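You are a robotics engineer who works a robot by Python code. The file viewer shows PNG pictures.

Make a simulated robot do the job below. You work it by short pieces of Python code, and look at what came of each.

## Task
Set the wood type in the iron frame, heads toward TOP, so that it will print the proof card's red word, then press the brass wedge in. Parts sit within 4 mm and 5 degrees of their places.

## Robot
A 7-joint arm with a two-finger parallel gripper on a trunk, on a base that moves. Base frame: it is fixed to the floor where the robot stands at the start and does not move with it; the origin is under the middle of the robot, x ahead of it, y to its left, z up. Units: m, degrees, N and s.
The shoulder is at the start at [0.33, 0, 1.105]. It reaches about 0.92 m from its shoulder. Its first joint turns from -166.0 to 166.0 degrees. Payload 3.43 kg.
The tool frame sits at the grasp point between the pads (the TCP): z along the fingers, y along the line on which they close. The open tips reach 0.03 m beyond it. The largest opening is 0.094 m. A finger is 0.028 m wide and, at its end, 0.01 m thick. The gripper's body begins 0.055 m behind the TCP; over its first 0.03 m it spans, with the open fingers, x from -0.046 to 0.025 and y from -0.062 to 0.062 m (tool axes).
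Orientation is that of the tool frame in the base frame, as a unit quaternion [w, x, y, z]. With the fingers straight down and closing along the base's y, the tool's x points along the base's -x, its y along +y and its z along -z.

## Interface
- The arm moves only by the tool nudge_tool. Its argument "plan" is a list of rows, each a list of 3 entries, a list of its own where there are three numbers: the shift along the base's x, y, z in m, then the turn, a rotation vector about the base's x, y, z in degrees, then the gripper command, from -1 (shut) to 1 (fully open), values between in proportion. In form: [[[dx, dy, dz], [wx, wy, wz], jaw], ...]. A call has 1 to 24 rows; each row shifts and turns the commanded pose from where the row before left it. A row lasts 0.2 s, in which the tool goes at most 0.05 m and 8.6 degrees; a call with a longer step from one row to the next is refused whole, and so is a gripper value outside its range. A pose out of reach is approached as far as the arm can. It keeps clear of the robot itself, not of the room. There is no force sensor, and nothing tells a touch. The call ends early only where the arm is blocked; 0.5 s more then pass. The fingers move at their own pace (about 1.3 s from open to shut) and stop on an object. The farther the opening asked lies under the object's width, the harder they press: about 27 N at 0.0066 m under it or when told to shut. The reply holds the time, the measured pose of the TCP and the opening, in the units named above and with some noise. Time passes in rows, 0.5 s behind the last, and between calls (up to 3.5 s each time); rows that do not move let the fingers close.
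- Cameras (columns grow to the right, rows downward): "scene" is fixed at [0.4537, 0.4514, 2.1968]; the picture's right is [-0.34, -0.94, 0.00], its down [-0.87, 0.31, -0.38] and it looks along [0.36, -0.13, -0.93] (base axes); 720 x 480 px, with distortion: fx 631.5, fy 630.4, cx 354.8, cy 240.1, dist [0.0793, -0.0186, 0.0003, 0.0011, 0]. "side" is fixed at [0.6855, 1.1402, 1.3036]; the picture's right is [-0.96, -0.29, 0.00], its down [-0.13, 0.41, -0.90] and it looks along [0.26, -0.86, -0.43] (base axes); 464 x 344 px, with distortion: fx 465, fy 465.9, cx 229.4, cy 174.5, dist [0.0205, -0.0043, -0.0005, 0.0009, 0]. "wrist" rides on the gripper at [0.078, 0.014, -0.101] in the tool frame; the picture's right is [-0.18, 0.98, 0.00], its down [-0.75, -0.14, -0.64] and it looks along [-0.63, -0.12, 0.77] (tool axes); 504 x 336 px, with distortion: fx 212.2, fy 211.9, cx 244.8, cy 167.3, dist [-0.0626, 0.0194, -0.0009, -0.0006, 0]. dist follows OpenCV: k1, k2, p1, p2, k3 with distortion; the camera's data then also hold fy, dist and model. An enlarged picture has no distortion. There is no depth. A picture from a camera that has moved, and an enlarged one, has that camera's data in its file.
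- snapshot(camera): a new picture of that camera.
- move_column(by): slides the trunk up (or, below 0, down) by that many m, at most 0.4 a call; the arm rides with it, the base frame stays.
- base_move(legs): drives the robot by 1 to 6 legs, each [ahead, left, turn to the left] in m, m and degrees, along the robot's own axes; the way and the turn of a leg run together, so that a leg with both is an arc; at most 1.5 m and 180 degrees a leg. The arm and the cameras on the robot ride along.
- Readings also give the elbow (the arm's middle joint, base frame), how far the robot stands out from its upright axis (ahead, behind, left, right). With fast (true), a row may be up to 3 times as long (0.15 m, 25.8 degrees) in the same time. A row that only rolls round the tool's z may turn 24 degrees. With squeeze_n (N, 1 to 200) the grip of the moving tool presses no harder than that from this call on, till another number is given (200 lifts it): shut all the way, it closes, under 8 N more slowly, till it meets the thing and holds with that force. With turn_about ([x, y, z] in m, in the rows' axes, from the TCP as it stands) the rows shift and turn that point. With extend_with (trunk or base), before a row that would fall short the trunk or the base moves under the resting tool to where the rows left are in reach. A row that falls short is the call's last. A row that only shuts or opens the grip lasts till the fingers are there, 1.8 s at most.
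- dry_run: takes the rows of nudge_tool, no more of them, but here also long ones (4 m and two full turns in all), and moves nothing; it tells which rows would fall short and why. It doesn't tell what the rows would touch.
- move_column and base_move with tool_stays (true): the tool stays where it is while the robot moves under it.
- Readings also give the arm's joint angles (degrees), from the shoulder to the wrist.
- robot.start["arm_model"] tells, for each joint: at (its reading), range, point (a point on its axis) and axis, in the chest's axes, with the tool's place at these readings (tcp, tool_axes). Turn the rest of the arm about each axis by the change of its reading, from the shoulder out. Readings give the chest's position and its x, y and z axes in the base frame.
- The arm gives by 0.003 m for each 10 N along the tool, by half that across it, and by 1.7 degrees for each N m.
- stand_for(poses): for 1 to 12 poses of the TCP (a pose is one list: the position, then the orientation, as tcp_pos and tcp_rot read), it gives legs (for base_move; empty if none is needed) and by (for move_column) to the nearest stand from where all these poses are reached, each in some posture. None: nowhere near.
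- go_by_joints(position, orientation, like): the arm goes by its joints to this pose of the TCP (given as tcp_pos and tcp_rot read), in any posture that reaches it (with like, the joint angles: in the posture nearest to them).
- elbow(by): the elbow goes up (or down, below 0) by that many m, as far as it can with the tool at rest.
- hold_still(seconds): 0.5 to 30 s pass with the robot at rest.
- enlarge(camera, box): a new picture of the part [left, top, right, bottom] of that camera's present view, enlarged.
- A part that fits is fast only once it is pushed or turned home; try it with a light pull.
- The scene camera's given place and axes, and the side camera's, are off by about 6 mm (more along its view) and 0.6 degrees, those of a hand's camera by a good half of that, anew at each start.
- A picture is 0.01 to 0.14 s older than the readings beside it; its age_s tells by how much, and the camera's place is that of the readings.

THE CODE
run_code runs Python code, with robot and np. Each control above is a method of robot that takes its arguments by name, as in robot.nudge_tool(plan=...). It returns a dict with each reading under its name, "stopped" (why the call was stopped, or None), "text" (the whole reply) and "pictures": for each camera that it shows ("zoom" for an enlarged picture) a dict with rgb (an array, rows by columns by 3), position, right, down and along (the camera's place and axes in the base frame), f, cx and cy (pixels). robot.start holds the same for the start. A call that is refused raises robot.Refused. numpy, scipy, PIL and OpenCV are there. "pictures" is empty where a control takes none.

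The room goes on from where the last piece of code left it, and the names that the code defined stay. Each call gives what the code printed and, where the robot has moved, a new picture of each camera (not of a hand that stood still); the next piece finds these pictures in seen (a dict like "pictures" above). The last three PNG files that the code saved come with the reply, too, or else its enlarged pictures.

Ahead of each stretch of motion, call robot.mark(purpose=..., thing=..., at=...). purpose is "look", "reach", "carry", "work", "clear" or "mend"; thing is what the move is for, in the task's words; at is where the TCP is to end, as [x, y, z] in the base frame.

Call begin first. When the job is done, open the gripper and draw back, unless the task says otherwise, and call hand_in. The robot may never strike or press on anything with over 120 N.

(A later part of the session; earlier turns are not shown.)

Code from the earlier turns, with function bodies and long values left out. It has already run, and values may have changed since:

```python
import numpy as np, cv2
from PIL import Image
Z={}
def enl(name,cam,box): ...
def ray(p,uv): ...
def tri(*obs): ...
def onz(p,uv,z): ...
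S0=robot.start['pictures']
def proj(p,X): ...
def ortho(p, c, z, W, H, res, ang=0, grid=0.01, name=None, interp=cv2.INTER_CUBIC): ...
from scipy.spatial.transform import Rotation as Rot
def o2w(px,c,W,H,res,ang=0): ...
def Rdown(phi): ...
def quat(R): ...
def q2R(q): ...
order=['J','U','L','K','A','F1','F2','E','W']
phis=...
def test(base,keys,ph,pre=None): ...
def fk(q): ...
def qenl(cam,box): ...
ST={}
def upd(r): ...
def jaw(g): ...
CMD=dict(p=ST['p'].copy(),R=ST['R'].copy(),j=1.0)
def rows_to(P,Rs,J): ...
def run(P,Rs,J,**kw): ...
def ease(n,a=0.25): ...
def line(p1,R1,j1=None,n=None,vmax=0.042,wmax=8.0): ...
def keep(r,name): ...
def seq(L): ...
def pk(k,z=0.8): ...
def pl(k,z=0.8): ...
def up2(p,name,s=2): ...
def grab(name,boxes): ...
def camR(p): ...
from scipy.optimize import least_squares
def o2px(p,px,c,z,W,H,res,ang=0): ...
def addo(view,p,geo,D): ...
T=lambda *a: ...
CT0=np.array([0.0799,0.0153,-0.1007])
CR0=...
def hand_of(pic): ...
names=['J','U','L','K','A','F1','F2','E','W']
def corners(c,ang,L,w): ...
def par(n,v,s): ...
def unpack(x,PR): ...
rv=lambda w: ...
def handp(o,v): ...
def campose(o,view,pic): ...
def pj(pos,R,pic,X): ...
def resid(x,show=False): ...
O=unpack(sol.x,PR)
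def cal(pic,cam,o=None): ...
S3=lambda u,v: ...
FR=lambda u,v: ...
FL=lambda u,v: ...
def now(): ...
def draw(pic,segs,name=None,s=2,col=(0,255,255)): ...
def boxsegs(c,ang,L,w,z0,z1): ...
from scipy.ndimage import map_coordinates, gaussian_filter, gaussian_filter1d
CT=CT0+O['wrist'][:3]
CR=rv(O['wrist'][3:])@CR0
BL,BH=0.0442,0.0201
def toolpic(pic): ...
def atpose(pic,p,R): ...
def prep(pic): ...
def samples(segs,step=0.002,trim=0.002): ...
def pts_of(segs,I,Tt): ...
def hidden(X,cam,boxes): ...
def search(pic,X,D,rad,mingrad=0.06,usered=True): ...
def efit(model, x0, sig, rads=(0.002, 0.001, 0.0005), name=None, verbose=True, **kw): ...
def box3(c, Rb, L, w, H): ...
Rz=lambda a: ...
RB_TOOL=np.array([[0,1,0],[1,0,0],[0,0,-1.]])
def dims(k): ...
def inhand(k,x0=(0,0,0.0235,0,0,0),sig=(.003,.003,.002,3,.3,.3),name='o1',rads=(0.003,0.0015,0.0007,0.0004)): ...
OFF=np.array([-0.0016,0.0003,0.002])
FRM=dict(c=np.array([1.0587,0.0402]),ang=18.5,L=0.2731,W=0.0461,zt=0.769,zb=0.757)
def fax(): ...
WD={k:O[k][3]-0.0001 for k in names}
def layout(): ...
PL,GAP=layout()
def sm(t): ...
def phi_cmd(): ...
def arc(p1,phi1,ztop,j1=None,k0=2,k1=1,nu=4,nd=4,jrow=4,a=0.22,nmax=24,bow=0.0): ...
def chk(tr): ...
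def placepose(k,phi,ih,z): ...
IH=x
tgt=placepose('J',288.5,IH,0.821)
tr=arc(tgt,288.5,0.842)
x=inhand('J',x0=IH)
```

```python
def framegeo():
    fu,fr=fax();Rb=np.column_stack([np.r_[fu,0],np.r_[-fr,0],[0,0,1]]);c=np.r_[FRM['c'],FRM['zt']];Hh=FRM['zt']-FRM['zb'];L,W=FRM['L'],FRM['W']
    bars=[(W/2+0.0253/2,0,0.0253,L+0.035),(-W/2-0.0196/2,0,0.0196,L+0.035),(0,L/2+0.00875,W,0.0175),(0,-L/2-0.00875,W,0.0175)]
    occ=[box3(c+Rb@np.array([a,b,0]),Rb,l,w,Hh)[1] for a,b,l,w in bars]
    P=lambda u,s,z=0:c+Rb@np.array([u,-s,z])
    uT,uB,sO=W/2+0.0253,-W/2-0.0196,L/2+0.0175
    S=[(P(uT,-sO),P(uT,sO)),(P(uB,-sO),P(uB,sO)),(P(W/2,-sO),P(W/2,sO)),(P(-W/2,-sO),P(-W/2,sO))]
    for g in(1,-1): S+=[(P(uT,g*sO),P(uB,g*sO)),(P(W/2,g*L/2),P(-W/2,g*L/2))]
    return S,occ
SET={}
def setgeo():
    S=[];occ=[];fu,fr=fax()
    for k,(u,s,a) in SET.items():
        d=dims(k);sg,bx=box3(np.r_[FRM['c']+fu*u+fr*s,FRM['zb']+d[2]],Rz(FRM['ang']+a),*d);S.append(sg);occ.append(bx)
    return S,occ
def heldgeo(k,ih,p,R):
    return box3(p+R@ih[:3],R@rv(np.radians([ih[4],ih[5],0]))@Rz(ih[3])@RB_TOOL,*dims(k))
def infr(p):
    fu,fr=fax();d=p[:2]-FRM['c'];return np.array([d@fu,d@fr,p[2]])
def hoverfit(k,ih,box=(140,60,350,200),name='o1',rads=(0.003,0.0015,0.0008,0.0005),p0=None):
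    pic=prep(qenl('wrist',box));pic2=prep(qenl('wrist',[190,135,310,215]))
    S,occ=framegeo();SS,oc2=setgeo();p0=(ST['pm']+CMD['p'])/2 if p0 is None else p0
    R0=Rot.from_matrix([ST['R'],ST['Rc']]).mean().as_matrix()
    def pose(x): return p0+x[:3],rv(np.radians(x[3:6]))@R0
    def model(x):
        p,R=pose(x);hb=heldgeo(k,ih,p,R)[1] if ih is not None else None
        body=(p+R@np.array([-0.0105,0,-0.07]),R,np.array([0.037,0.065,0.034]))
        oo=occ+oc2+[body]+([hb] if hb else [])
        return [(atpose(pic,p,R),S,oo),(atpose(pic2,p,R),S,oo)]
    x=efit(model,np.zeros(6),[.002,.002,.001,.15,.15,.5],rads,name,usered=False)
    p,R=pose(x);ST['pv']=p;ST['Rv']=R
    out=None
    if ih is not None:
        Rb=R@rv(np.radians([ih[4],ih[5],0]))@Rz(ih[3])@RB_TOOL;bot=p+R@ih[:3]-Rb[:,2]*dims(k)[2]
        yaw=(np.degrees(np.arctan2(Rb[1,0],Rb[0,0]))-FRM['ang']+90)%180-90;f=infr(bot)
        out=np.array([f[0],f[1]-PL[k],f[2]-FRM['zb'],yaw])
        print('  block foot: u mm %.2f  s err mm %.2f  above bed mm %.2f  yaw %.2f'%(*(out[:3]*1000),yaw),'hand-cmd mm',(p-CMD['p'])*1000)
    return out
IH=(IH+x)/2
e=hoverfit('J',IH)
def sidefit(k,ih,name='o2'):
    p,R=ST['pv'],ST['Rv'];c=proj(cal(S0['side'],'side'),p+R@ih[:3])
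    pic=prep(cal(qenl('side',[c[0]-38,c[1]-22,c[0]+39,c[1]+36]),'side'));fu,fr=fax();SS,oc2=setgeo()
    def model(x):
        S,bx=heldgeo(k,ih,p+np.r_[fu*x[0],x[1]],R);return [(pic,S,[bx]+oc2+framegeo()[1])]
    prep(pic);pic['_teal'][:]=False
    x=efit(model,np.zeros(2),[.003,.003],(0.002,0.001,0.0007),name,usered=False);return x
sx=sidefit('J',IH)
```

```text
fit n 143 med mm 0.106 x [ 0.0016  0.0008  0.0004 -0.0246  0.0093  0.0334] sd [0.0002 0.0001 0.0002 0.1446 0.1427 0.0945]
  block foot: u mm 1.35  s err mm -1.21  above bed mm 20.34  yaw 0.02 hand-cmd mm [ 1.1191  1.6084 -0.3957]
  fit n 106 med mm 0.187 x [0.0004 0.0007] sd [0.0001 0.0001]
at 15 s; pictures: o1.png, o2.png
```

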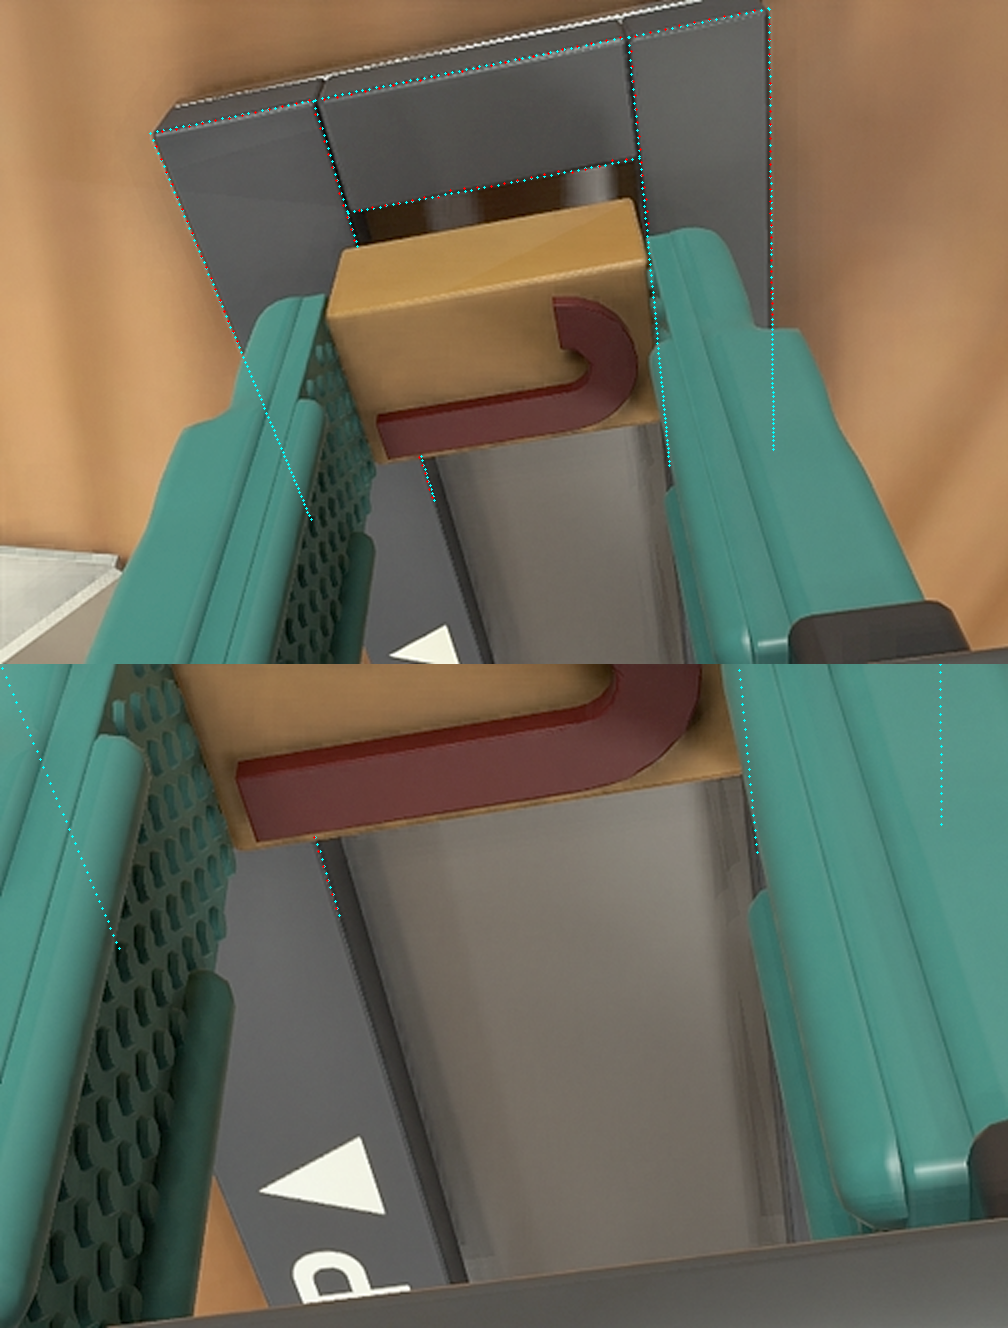

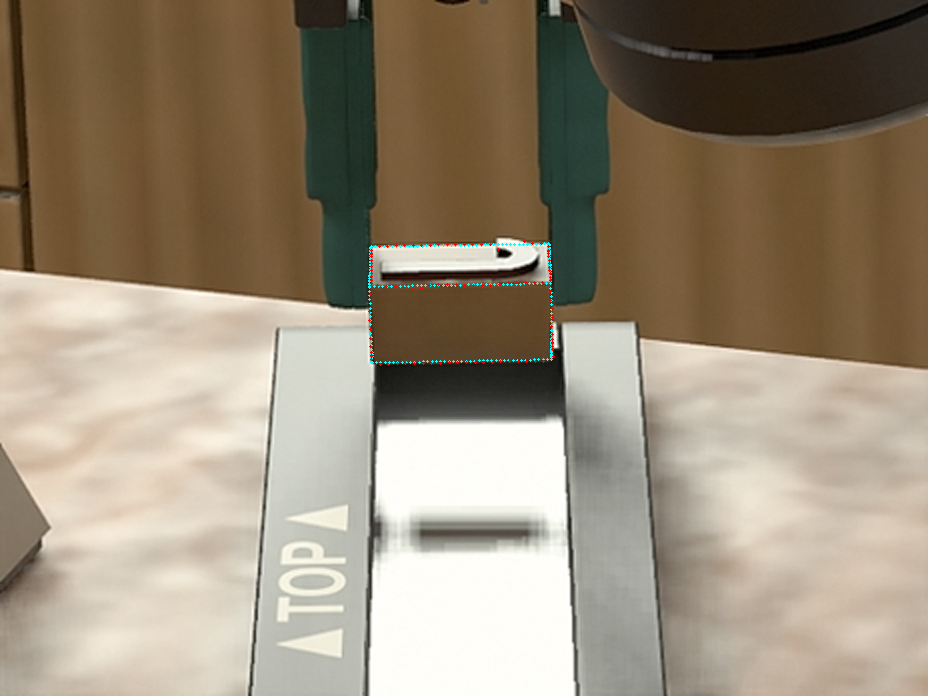

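```python
def hoverfit(k,ih,box=(140,60,350,200),name='o1',rads=(0.003,0.0015,0.0008,0.0005),p0=None,sig=(.002,.002,.001,.15,.15,.5)):
    pic=prep(qenl('wrist',box));pic2=prep(qenl('wrist',[190,135,310,215]))
    S,occ=framegeo();SS,oc2=setgeo();p0=(ST['pm']+CMD['p'])/2 if p0 is None else p0
    R0=Rot.from_matrix([ST['R'],ST['Rc']]).mean().as_matrix()
    def pose(x): return p0+x[:3],rv(np.radians(x[3:6]))@R0
    def model(x):
        p,R=pose(x);hb=heldgeo(k,ih,p,R)[1] if ih is not None else None
        body=(p+R@np.array([-0.0105,0,-0.088]),R,np.array([0.037,0.065,0.035]))
        oo=occ+oc2+[body]+([hb] if hb else [])
        return [(atpose(pic,p,R),S,oo),(atpose(pic2,p,R),S,oo)]
    x=efit(model,np.zeros(6),sig,rads,name,usered=False)
    p,R=pose(x);ST['pv']=p;ST['Rv']=R
    out=None
    if ih is not None:
        Rb=R@rv(np.radians([ih[4],ih[5],0]))@Rz(ih[3])@RB_TOOL;bot=p+R@ih[:3]-Rb[:,2]*dims(k)[2]
        yaw=(np.degrees(np.arctan2(Rb[1,0],Rb[0,0]))-FRM['ang']+90)%180-90;f=infr(bot)
        out=np.array([f[0],f[1]-PL[k],f[2]-FRM['zb'],yaw])
        print('  block foot: u mm %.2f  s err mm %.2f  above bed mm %.2f  yaw %.2f'%(*(out[:3]*1000),yaw),'hand-cmd mm',(p-CMD['p'])*1000)
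    return out
def corr(du,ds,dz,dyaw=0,n=4,nl=2):
    fu,fr=fax();p0=CMD['p'].copy();f0=phi_cmd();i=np.arange(1,n+1);a=sm(i/nl);b=sm(i/n)
    return [p0+np.r_[(fu*du+fr*ds)*x,dz*y] for x,y in zip(a,b)],[Rdown(f0+dyaw*x) for x in a],[CMD['j']]*n
r=run(*corr(-0.0015,0.0010,-0.007,n=3));now()
e=hoverfit('J',IH);sx=sidefit('J',IH)
```

```text
t 15.9 tcp [ 1.0968 -0.0763  0.8125] phi 288.39 zaxis [-0.0072  0.0003 -1.    ] gap 0.0438 stopped None q [-15.3, 74.1, 79.9, 72.7, -71.7, -94.4, -163.8] elbow [0.922, 0.2117, 1.0091] chest [0.5782, 0.1523, 1.1022]
  err mm [ 0.3932  0.0084 -1.5   ] rot err [ 0.0149  0.4129 -0.1082]
  cam-based tcp [ 1.0951 -0.0728  0.8142] phi 288.52 z [-0.0045 -0.0003 -1.    ] err mm [-1.3381  3.5044  0.2298]
  fit n 207 med mm 0.108 x [ 0.0008  0.0021 -0.0002 -0.1569 -0.0337  0.0031] sd [0.0001 0.0001 0.0002 0.1298 0.1393 0.0512]
  block foot: u mm -0.28  s err mm -1.59  above bed mm 13.24  yaw 0.02 hand-cmd mm [ 0.5162  2.9416 -0.4973]
  fit n 103 med mm 0.143 x [0.0004 0.0003] sd [0.0001 0.0001]
at 16 s; pictures: scene, wrist, side, o1.png, o2.png
```

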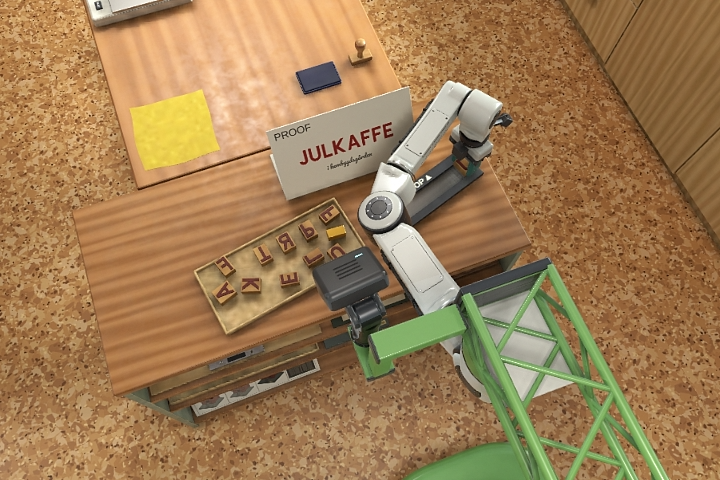

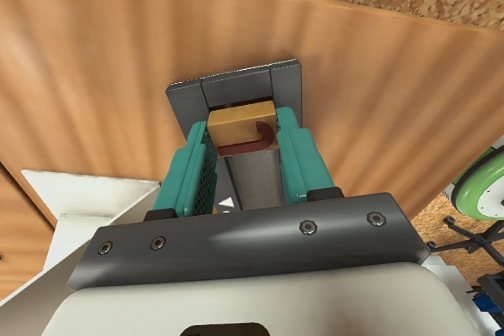

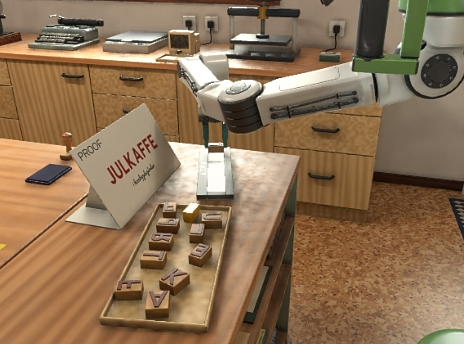

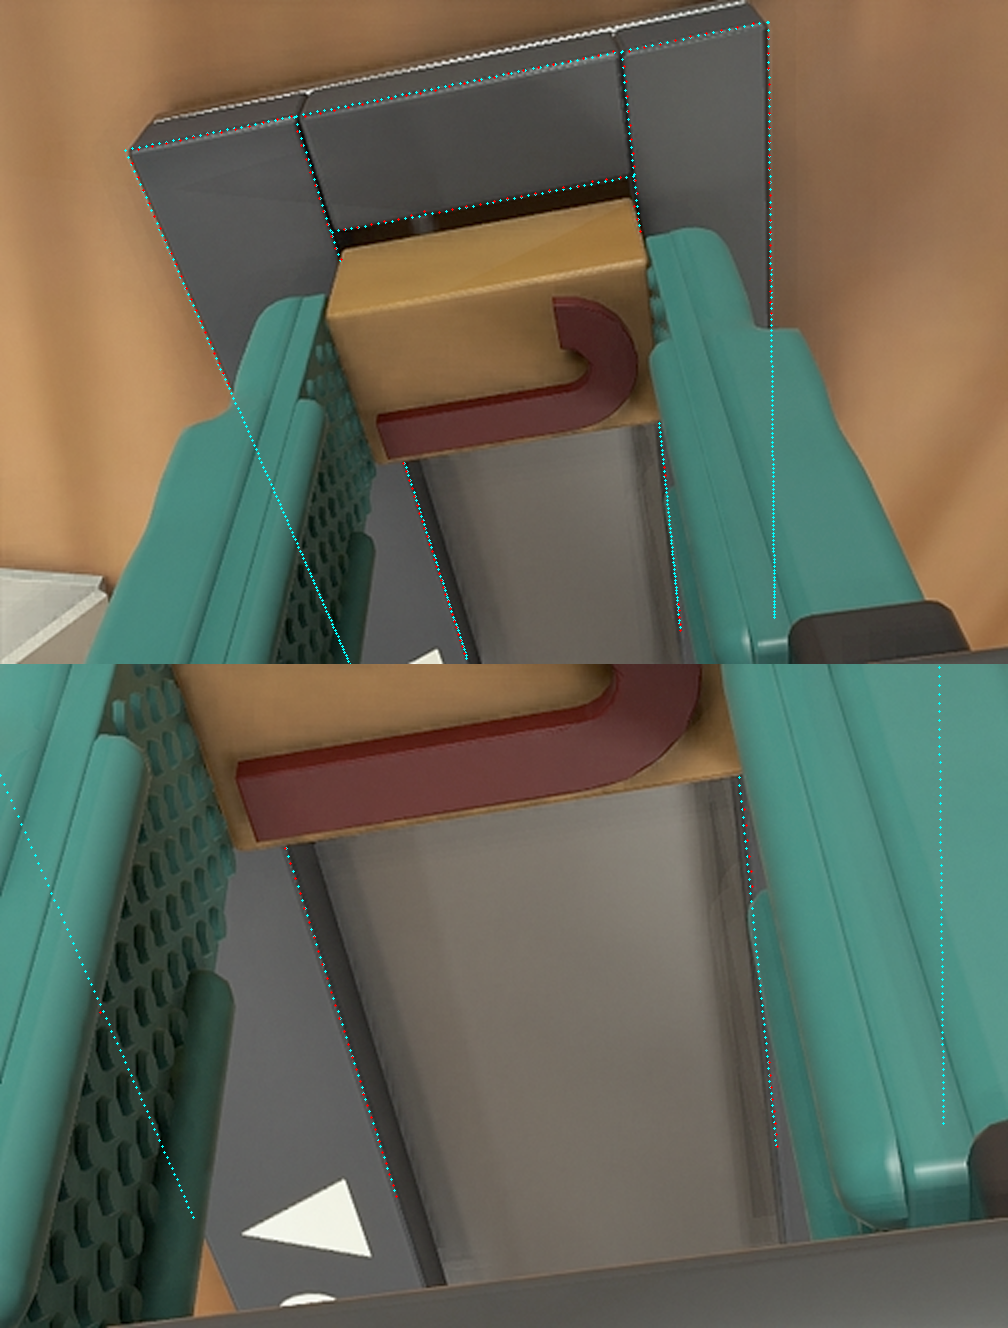

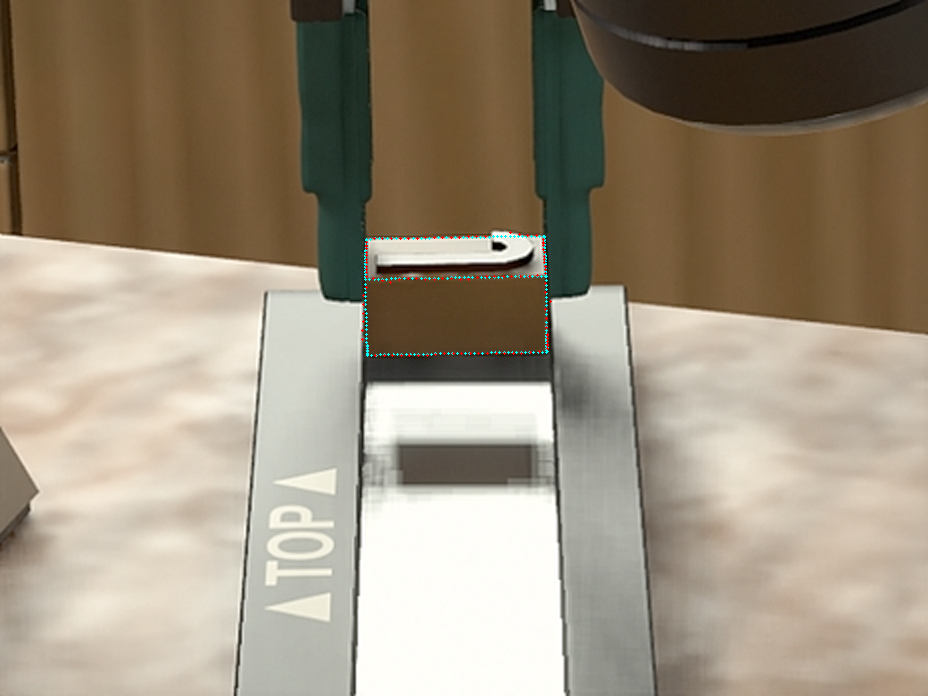

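```python
r=run(*corr(0.0001,0.0014,-0.013,n=4,nl=3));now()
x=inhand('J',x0=IH,name=None)
e=hoverfit('J',IH,p0=ST['pv']+[0,-0.001,-0.013]);sx=sidefit('J',IH)
```

```text
t 17.0 tcp [ 1.0962 -0.0782  0.801 ] phi 288.39 zaxis [-0.006   0.0019 -1.    ] gap 0.0438 stopped None q [-14.9, 73.1, 80.2, 72.0, -70.7, -93.5, -163.4] elbow [0.924, 0.2105, 1.0042] chest [0.5781, 0.1524, 1.1023]
  err mm [-0.7459 -0.5957  0.    ] rot err [ 0.1079  0.346  -0.1082]
  cam-based tcp [ 1.094  -0.0733  0.8012] phi 288.56 z [-0.0045 -0.0009 -1.    ] err mm [-2.9314  4.3236  0.1746]
  fit n 66 med mm 0.031 x [-0.0015 -0.0008  0.0263 -0.2894 -0.0944  0.1264] sd [0.0003 0.0001 0.0004 0.286  0.2885 0.2404]
  fit n 170 med mm 0.068 x [-0.001   0.0022  0.0006 -0.0876 -0.0618 -0.044 ] sd [0.0001 0.0001 0.0002 0.1358 0.1409 0.0653]
  block foot: u mm -0.74  s err mm -3.11  above bed mm 0.81  yaw -0.00 hand-cmd mm [-0.9894  5.465   0.0694]
  fit n 105 med mm 0.186 x [0.0003 0.0016] sd [0.0001 0.0001]
at 17 s; pictures: scene, wrist, side, o1.png, o2.png
```

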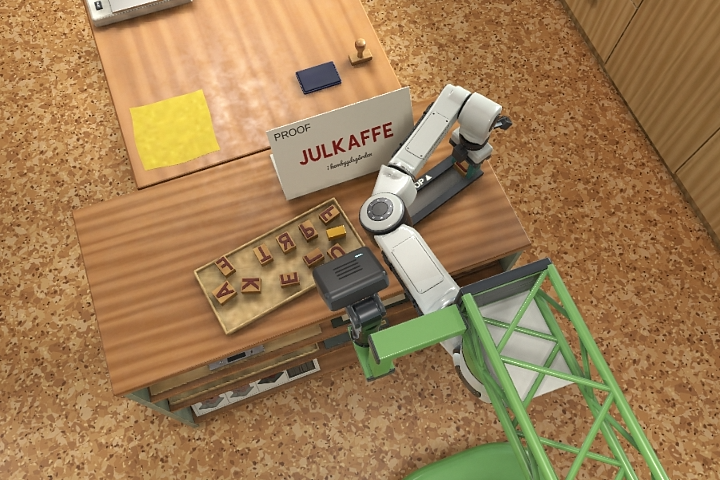

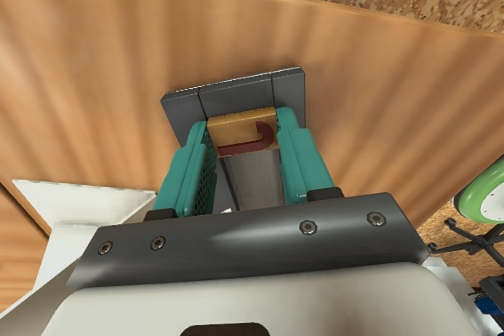

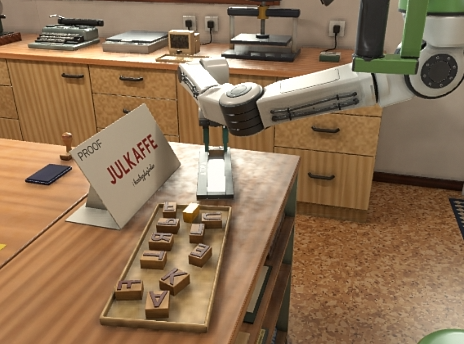

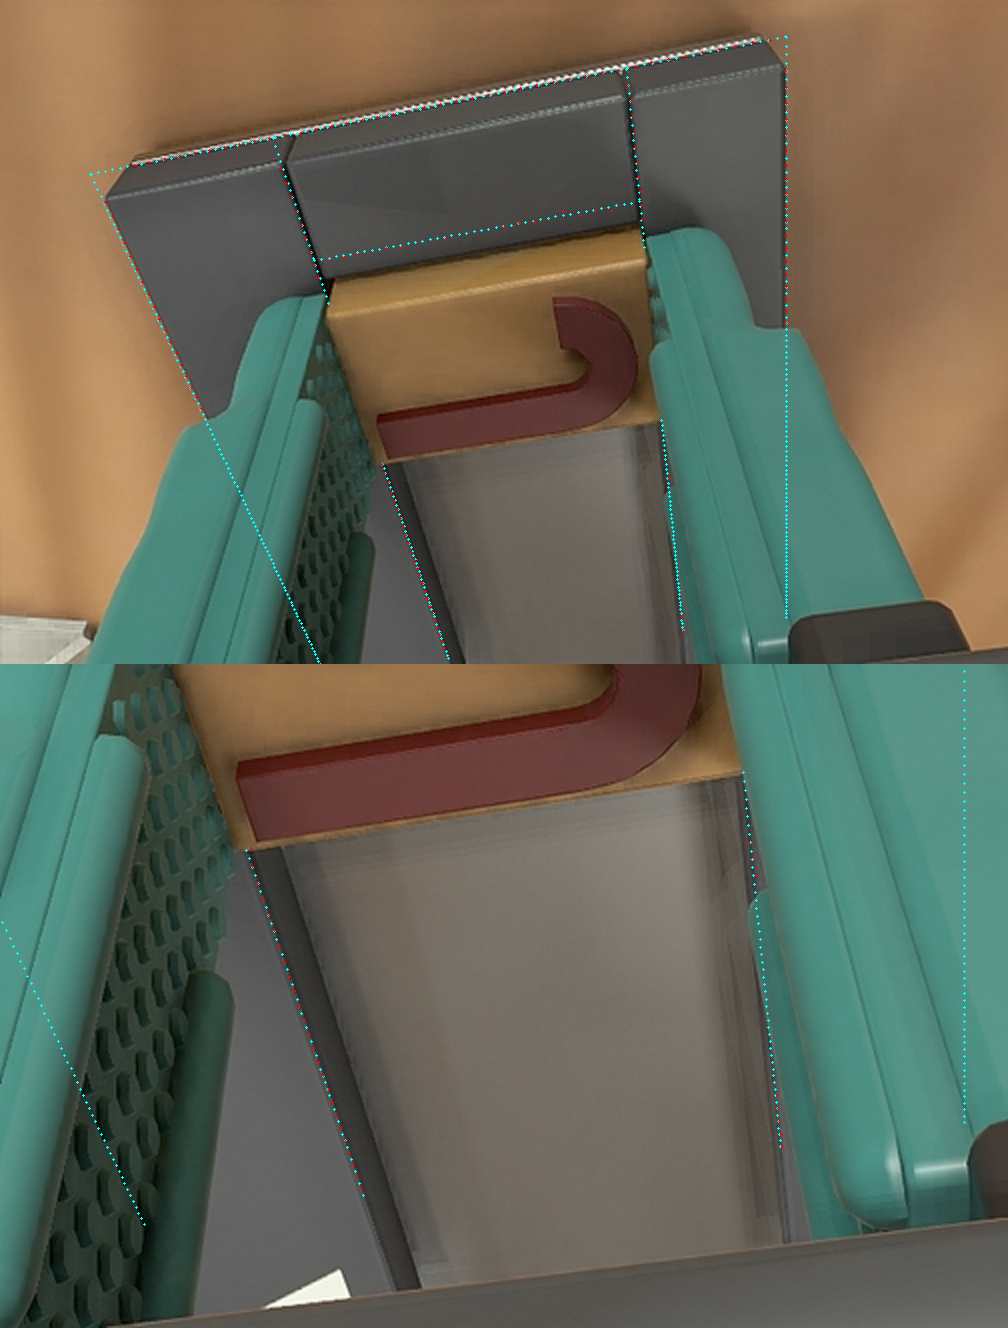

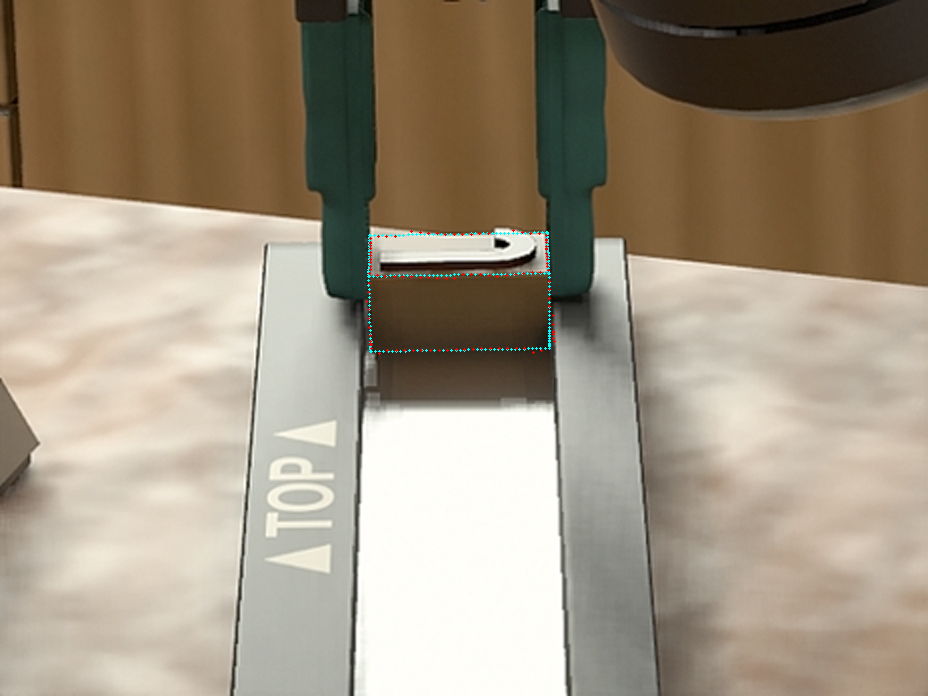

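```python
_fg=framegeo
def framegeo():
    S,occ=_fg();dn=np.array([0,0,FRM['zb']-FRM['zt']])
    return S+[(S[4][0]+dn,S[4][1]+dn),(S[6][0]+dn,S[6][1]+dn)],occ
e=hoverfit('J',IH,p0=ST['pv']+[0.001,-0.0035,-0.0005],rads=(0.0015,0.0008,0.0005));sx=sidefit('J',IH)
```

```text
fit n 218 med mm 0.111 x [ 0.0002 -0.0001  0.0004  0.0491 -0.0482 -0.0104] sd [0.0001 0.0001 0.0002 0.1269 0.1411 0.0661]
  block foot: u mm -0.75  s err mm 0.60  above bed mm 0.74  yaw 0.03 hand-cmd mm [0.1959 1.8408 0.0086]
  fit n 101 med mm 0.129 x [0.0003 0.    ] sd [0.0001 0.0001]
at 17 s; pictures: o1.png, o2.png
```

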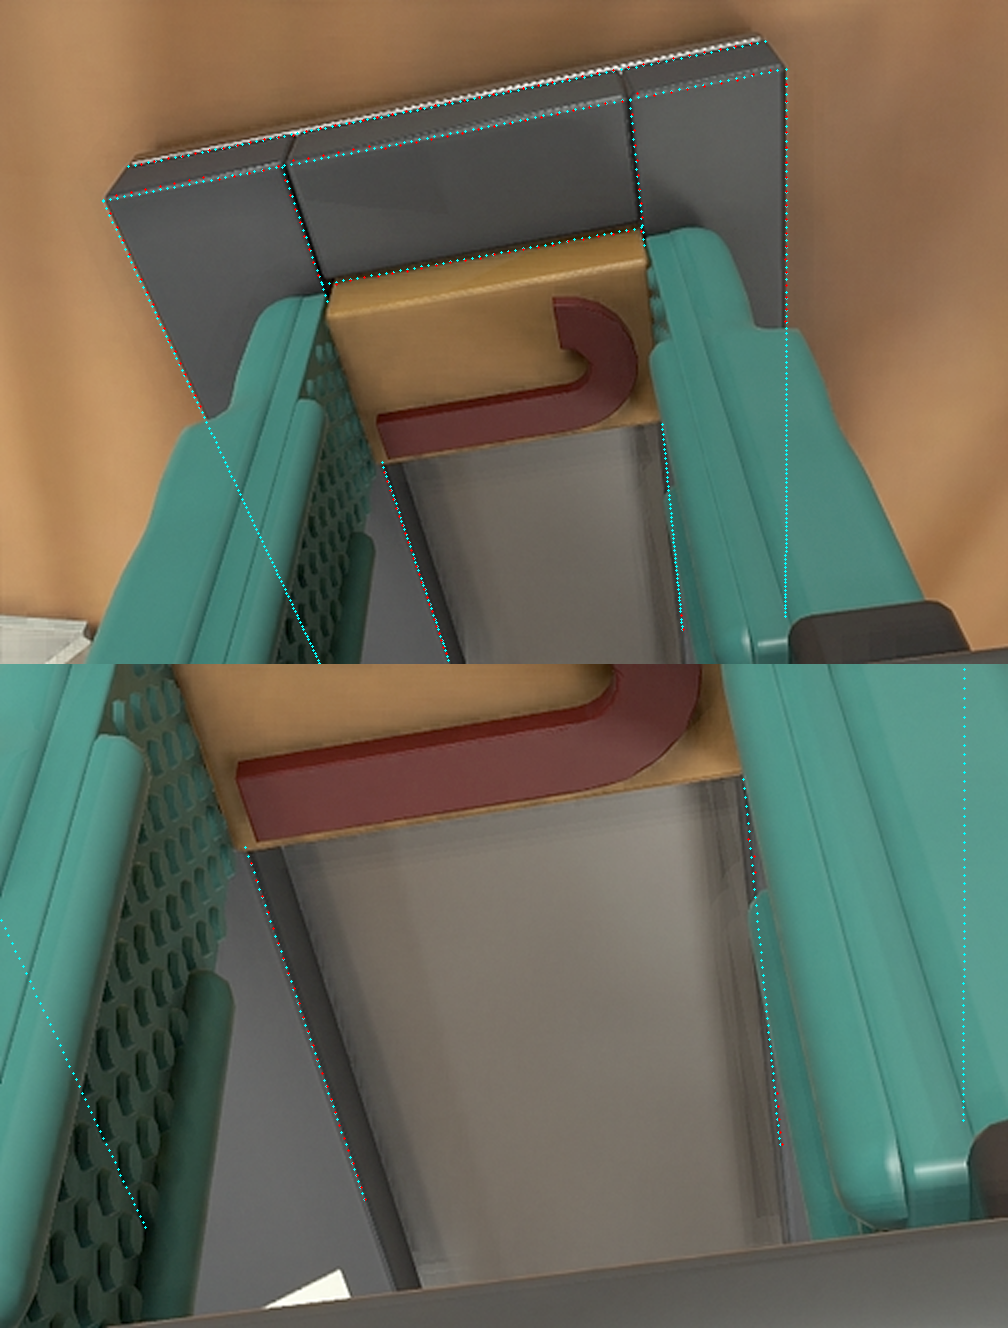

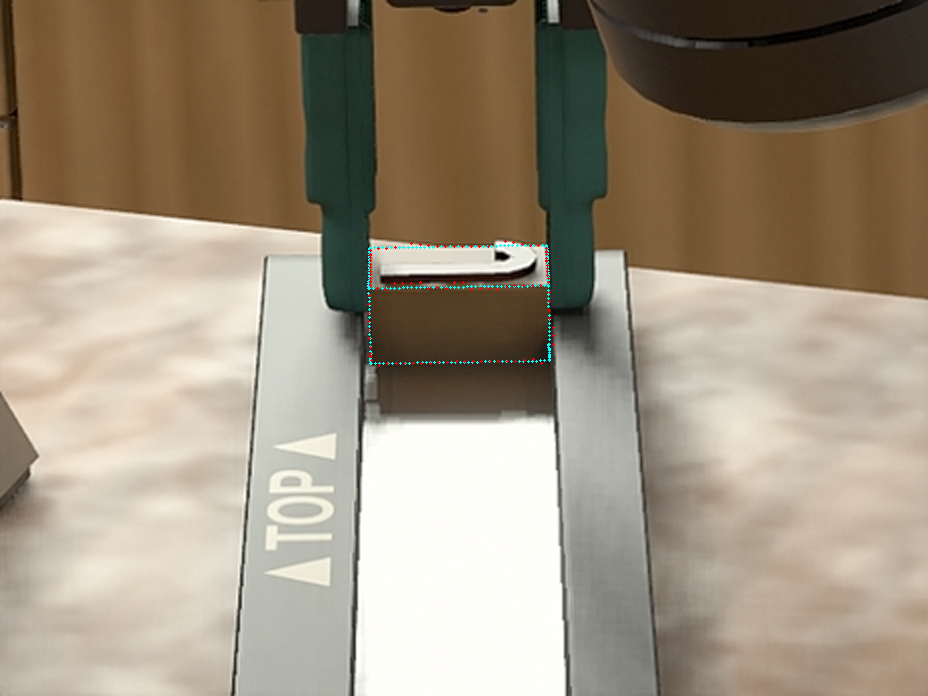

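```python
def release(k,g=0.054):
    robot.mark(purpose='clear',thing=('brass wedge' if k=='W' else 'wood type '+k[0]),at=[float(v) for v in CMD['p']+[0,0,0.04]])
    return [CMD['p'].copy()],[CMD['R']],[jaw(g)]
def pickphi(k): 
    a=O[k][2]+90;return a+180*round((phis[k][0]-a)/180)
def cat(*T): return tuple(sum((list(t[i]) for t in T),[]) for i in range(3))
def gopick(k,prev,g=0.054,dx=0.0,z=0.8008,ztop=0.84,off=(0,0)):
    run(*release(prev,g))
    f=pickphi(k);R=Rdown(f);p=np.r_[O[k][:2]+(R[:2,0]*dx)+np.array(off),z]
    tr=arc(p,f,ztop,k0=2,k1=2);chk(tr)
    robot.mark(purpose='reach',thing=('brass wedge' if k=='W' else 'wood type '+k[0]),at=[float(v) for v in p])
    r=run(*tr);now();return r
SET['J']=(-0.0005,PL['J']+0.0004,0.0)
r=gopick('U','J')
x=inhand('U')
enl('o2','scene',[420,140,500,200])
```

```text
t 18.0 tcp [ 1.0968 -0.0782  0.7972] phi 288.39 zaxis [-0.0037  0.0051 -1.    ] gap 0.0539 stopped None q [-14.8, 73.1, 80.3, 71.9, -70.5, -93.6, -163.4] elbow [0.9248, 0.2083, 1.0033] chest [0.5782, 0.1523, 1.1021]
  err mm [-0.1459 -0.5957 -3.8   ] rot err [ 0.2939  0.2121 -0.1082]
16 rows; max step 0.04249600068976672 0.0757442583148925 every row is in reach
t 21.6 tcp [0.9798 0.3031 0.7982] phi 289.38 zaxis [ 0. -0. -1.] gap 0.0539 stopped None q [-75.0, 71.3, 88.5, 104.2, -72.0, -95.5, -137.3] elbow [0.6962, 0.4863, 0.9871] chest [0.5791, 0.1536, 1.1021]
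  err mm [-1.7752  0.0409 -2.6   ] rot err [0.     0.     0.1686]
  cam-based tcp [0.9805 0.3065 0.798 ] phi 289.36 z [ 0.      0.0005 -1.    ] err mm [-1.1237  3.4433 -2.7617]
  fit n 103 med mm 0.090 x [ 0.0001  0.0004  0.0211  0.0967 -0.0162  0.2583] sd [0.0002 0.0001 0.0003 0.2533 0.2723 0.2843]
o2 (482, 720, 3) {'position': array([0.4537, 0.4514, 2.1968]), 'right': array([-0.3351, -0.9422,  0.    ]), 'down': array([-0.8727,  0.3103, -0.377 ]), 'along': array([ 0.3552, -0.1263, -0.9262]), 'f': 5074.6, 'cx': -481.8, 'cy': 803.5, 'age_s': 0.072}
at 22 s; pictures: scene, wrist, side, o1.png, o2.png
```

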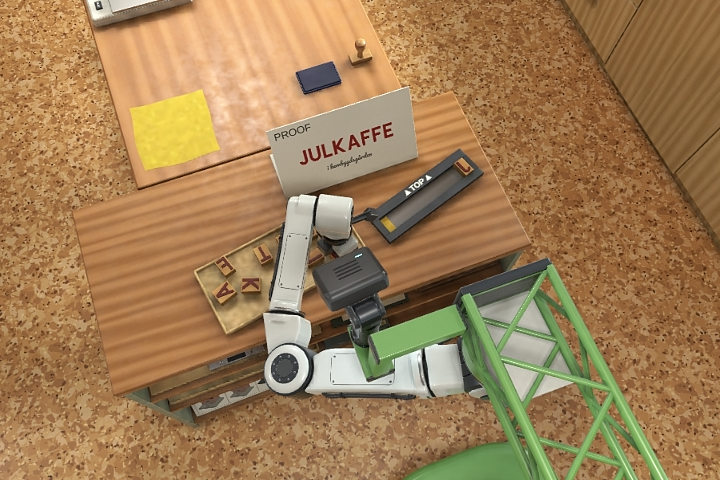

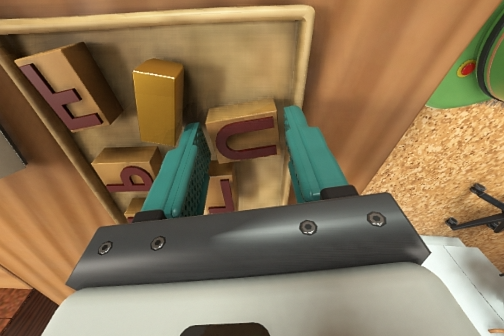

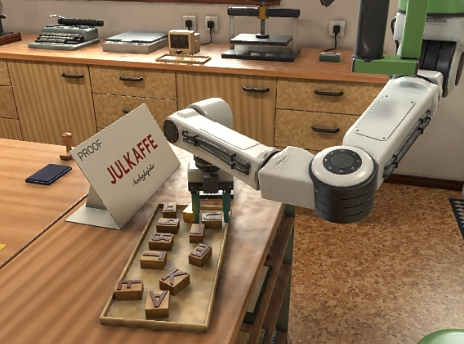

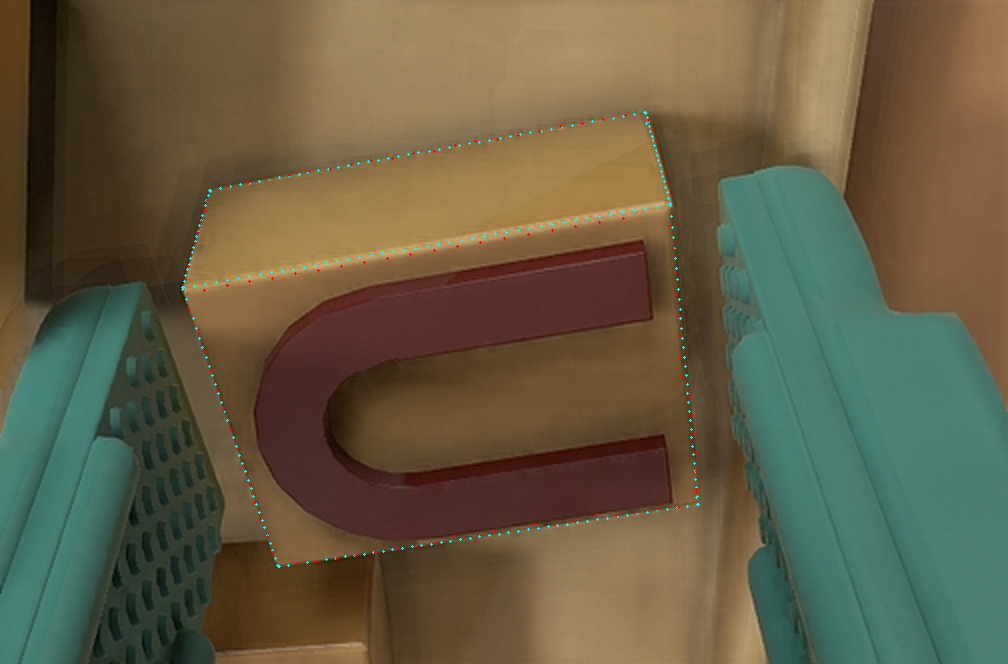

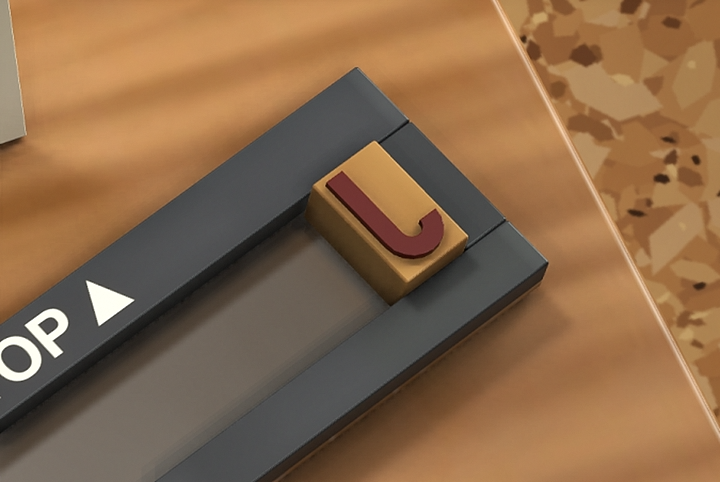

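```python
def grip(k,x,dz=None,zt=0.023,lat=True):
    R=CMD['R'];d=R@np.array([x[0] if lat else 0,x[1],0]);d[2]=(zt-x[2]) if dz is None else dz
    if np.linalg.norm(d)<0.001: P=[CMD['p'].copy()];J=[jaw(0.038)]
    else: P=[CMD['p']+d]*2;J=[CMD['j'],jaw(0.038)]
    r=run(P,[R]*len(P),J);now();return r
r=grip('U',x)
x=inhand('U')
```

```text
t 22.5 tcp [0.9815 0.3028 0.8001] phi 289.38 zaxis [-0.0016  0.0012 -1.    ] gap 0.044 stopped None q [-74.9, 71.5, 88.2, 104.4, -72.3, -95.8, -137.5] elbow [0.6964, 0.4854, 0.9904] chest [0.5791, 0.1535, 1.1021]
  err mm [ 0.2352 -0.002  -2.5843] rot err [0.0664 0.0934 0.1686]
  cam-based tcp [0.9801 0.3068 0.8005] phi 289.35 z [-0.0011  0.0004 -1.    ] err mm [-1.2117  3.994  -2.1394]
  fit n 84 med mm 0.061 x [-0.      0.0001  0.0239  0.0636  0.0379  0.219 ] sd [0.0002 0.0001 0.0003 0.2771 0.2761 0.2848]
at 23 s; pictures: scene, wrist, side, o1.png
```

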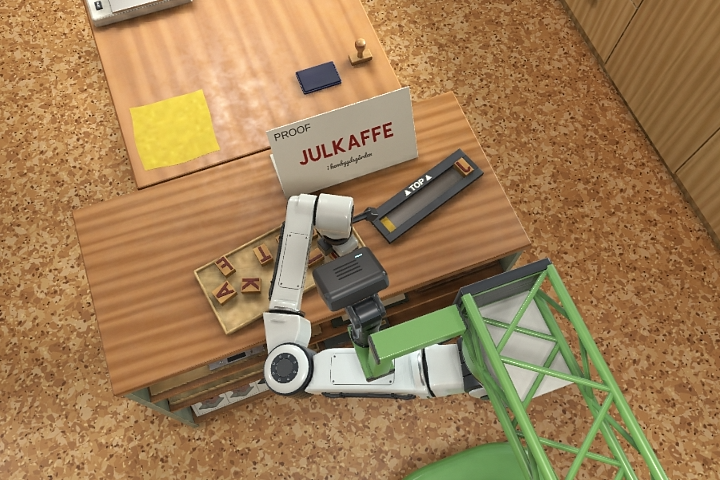

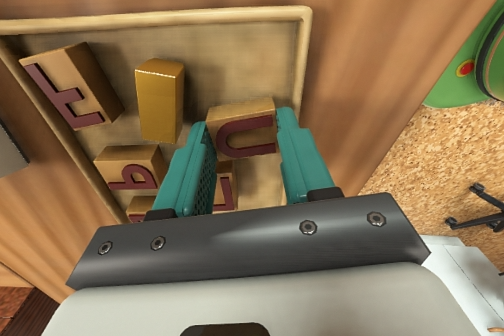

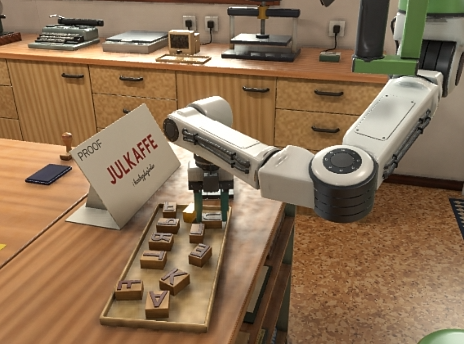

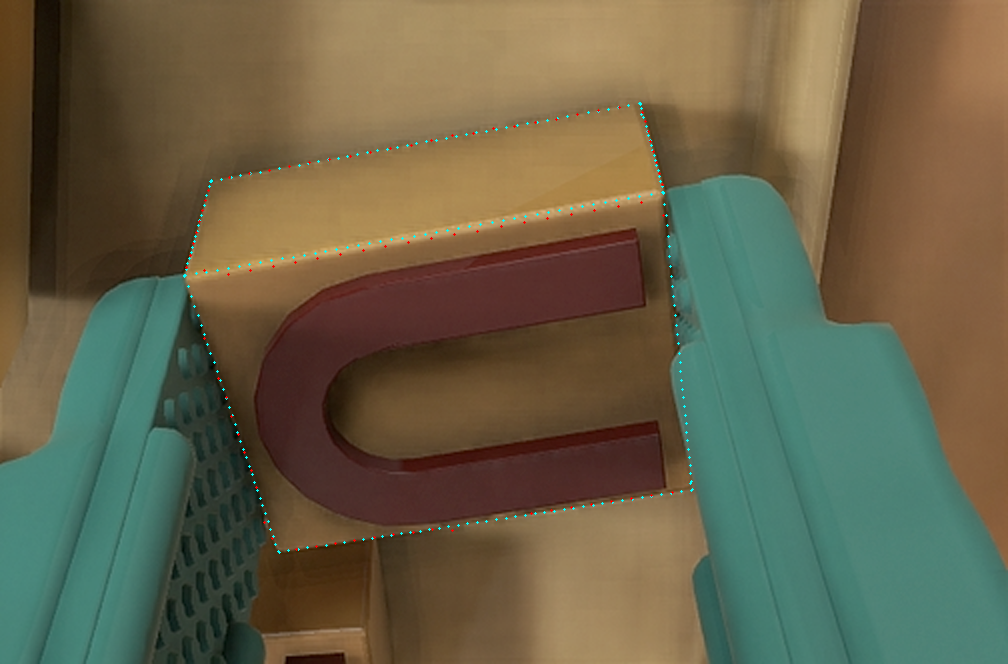

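```python
CTN=np.array([0.078,0.014,-0.101]);BIAS=np.array([0.002,-0.0013,0.0003])
def now():
    w=robot.snapshot(camera='wrist')['pictures']['wrist'];R=camR(w)@CR0.T;p=np.array(w['position'])-R@CTN+BIAS;ST['pic']=w
    ST['pc']=p;ST['Rc']=R;ST['pm']=(p+ST['p'])/2
    print('  cam-based tcp',p,'phi %.2f'%(np.degrees(np.arctan2(R[1,0],R[0,0]))%360),'z',R[:,2],'err mm',(p-CMD['p'])*1000)
    return w
def carry(k,ih,phi,soff=-0.004,uoff=0.0,zh=0.820,ztop=0.845,fast=False):
    fu,fr=fax();tgt=placepose(k,phi,ih,zh)+np.r_[fr*soff+fu*uoff,0]
    tr=arc(tgt,phi,ztop,k0=2,k1=2 if not fast else 1)
    rows=rows_to(*tr);kw=dict(fast=True) if max(np.linalg.norm(r[1]) for r in rows)>8.55 else {}
    t=robot.dry_run(plan=rows)['text'];print(len(rows),max(np.linalg.norm(r[0]) for r in rows),max(np.linalg.norm(r[1]) for r in rows),t)
    assert 'every row' in t
    robot.mark(purpose='carry',thing=('brass wedge' if k=='W' else 'wood type '+k[0]),at=[float(v) for v in placepose(k,phi,ih,0.801)])
    r=run(*tr,**kw);now();return r
IH=x
r=carry('U',IH,108.5,fast=True)
x=inhand('U',x0=IH,name='o3');IH=(IH+x)/2
e=hoverfit('U',IH);sx=sidefit('U',IH)
```

```text
24 0.022064076418042113 11.032293422333803 every row is in reach
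t 27.7 tcp [ 1.0856 -0.0434  0.8202] phi 108.71 zaxis [ 0.0044 -0.0007 -1.    ] gap 0.0437 stopped None q [-21.2, 81.9, 90.4, 79.0, -81.6, -87.6, 13.3] elbow [0.923, 0.2501, 1.0499] chest [0.5779, 0.1533, 1.0985]
  err mm [-0.7935 -0.4205  0.2   ] rot err [-0.0409 -0.2528  0.2116]
  cam-based tcp [ 1.0879 -0.0433  0.819 ] phi 108.81 z [ 0.0038 -0.0013 -1.    ] err mm [ 1.4865 -0.2961 -0.9552]
  fit n 78 med mm 0.035 x [-0.      0.0002  0.0237 -0.0423  0.0362  0.5905] sd [0.0001 0.0001 0.0003 0.2896 0.2767 0.2555]
  fit n 176 med mm 0.082 x [ 0.0003  0.0005  0.0019 -0.042   0.0097 -0.1455] sd [0.0002 0.0003 0.0001 0.1279 0.1271 0.0554]
  block foot: u mm 0.68  s err mm -4.18  above bed mm 20.79  yaw 0.10 hand-cmd mm [0.4328 0.3141 1.672 ]
  fit n 110 med mm 0.195 x [ 0.0003 -0.0011] sd [0.0001 0.0001]
at 28 s; pictures: scene, wrist, side, o3.png, o1.png, o2.png
```

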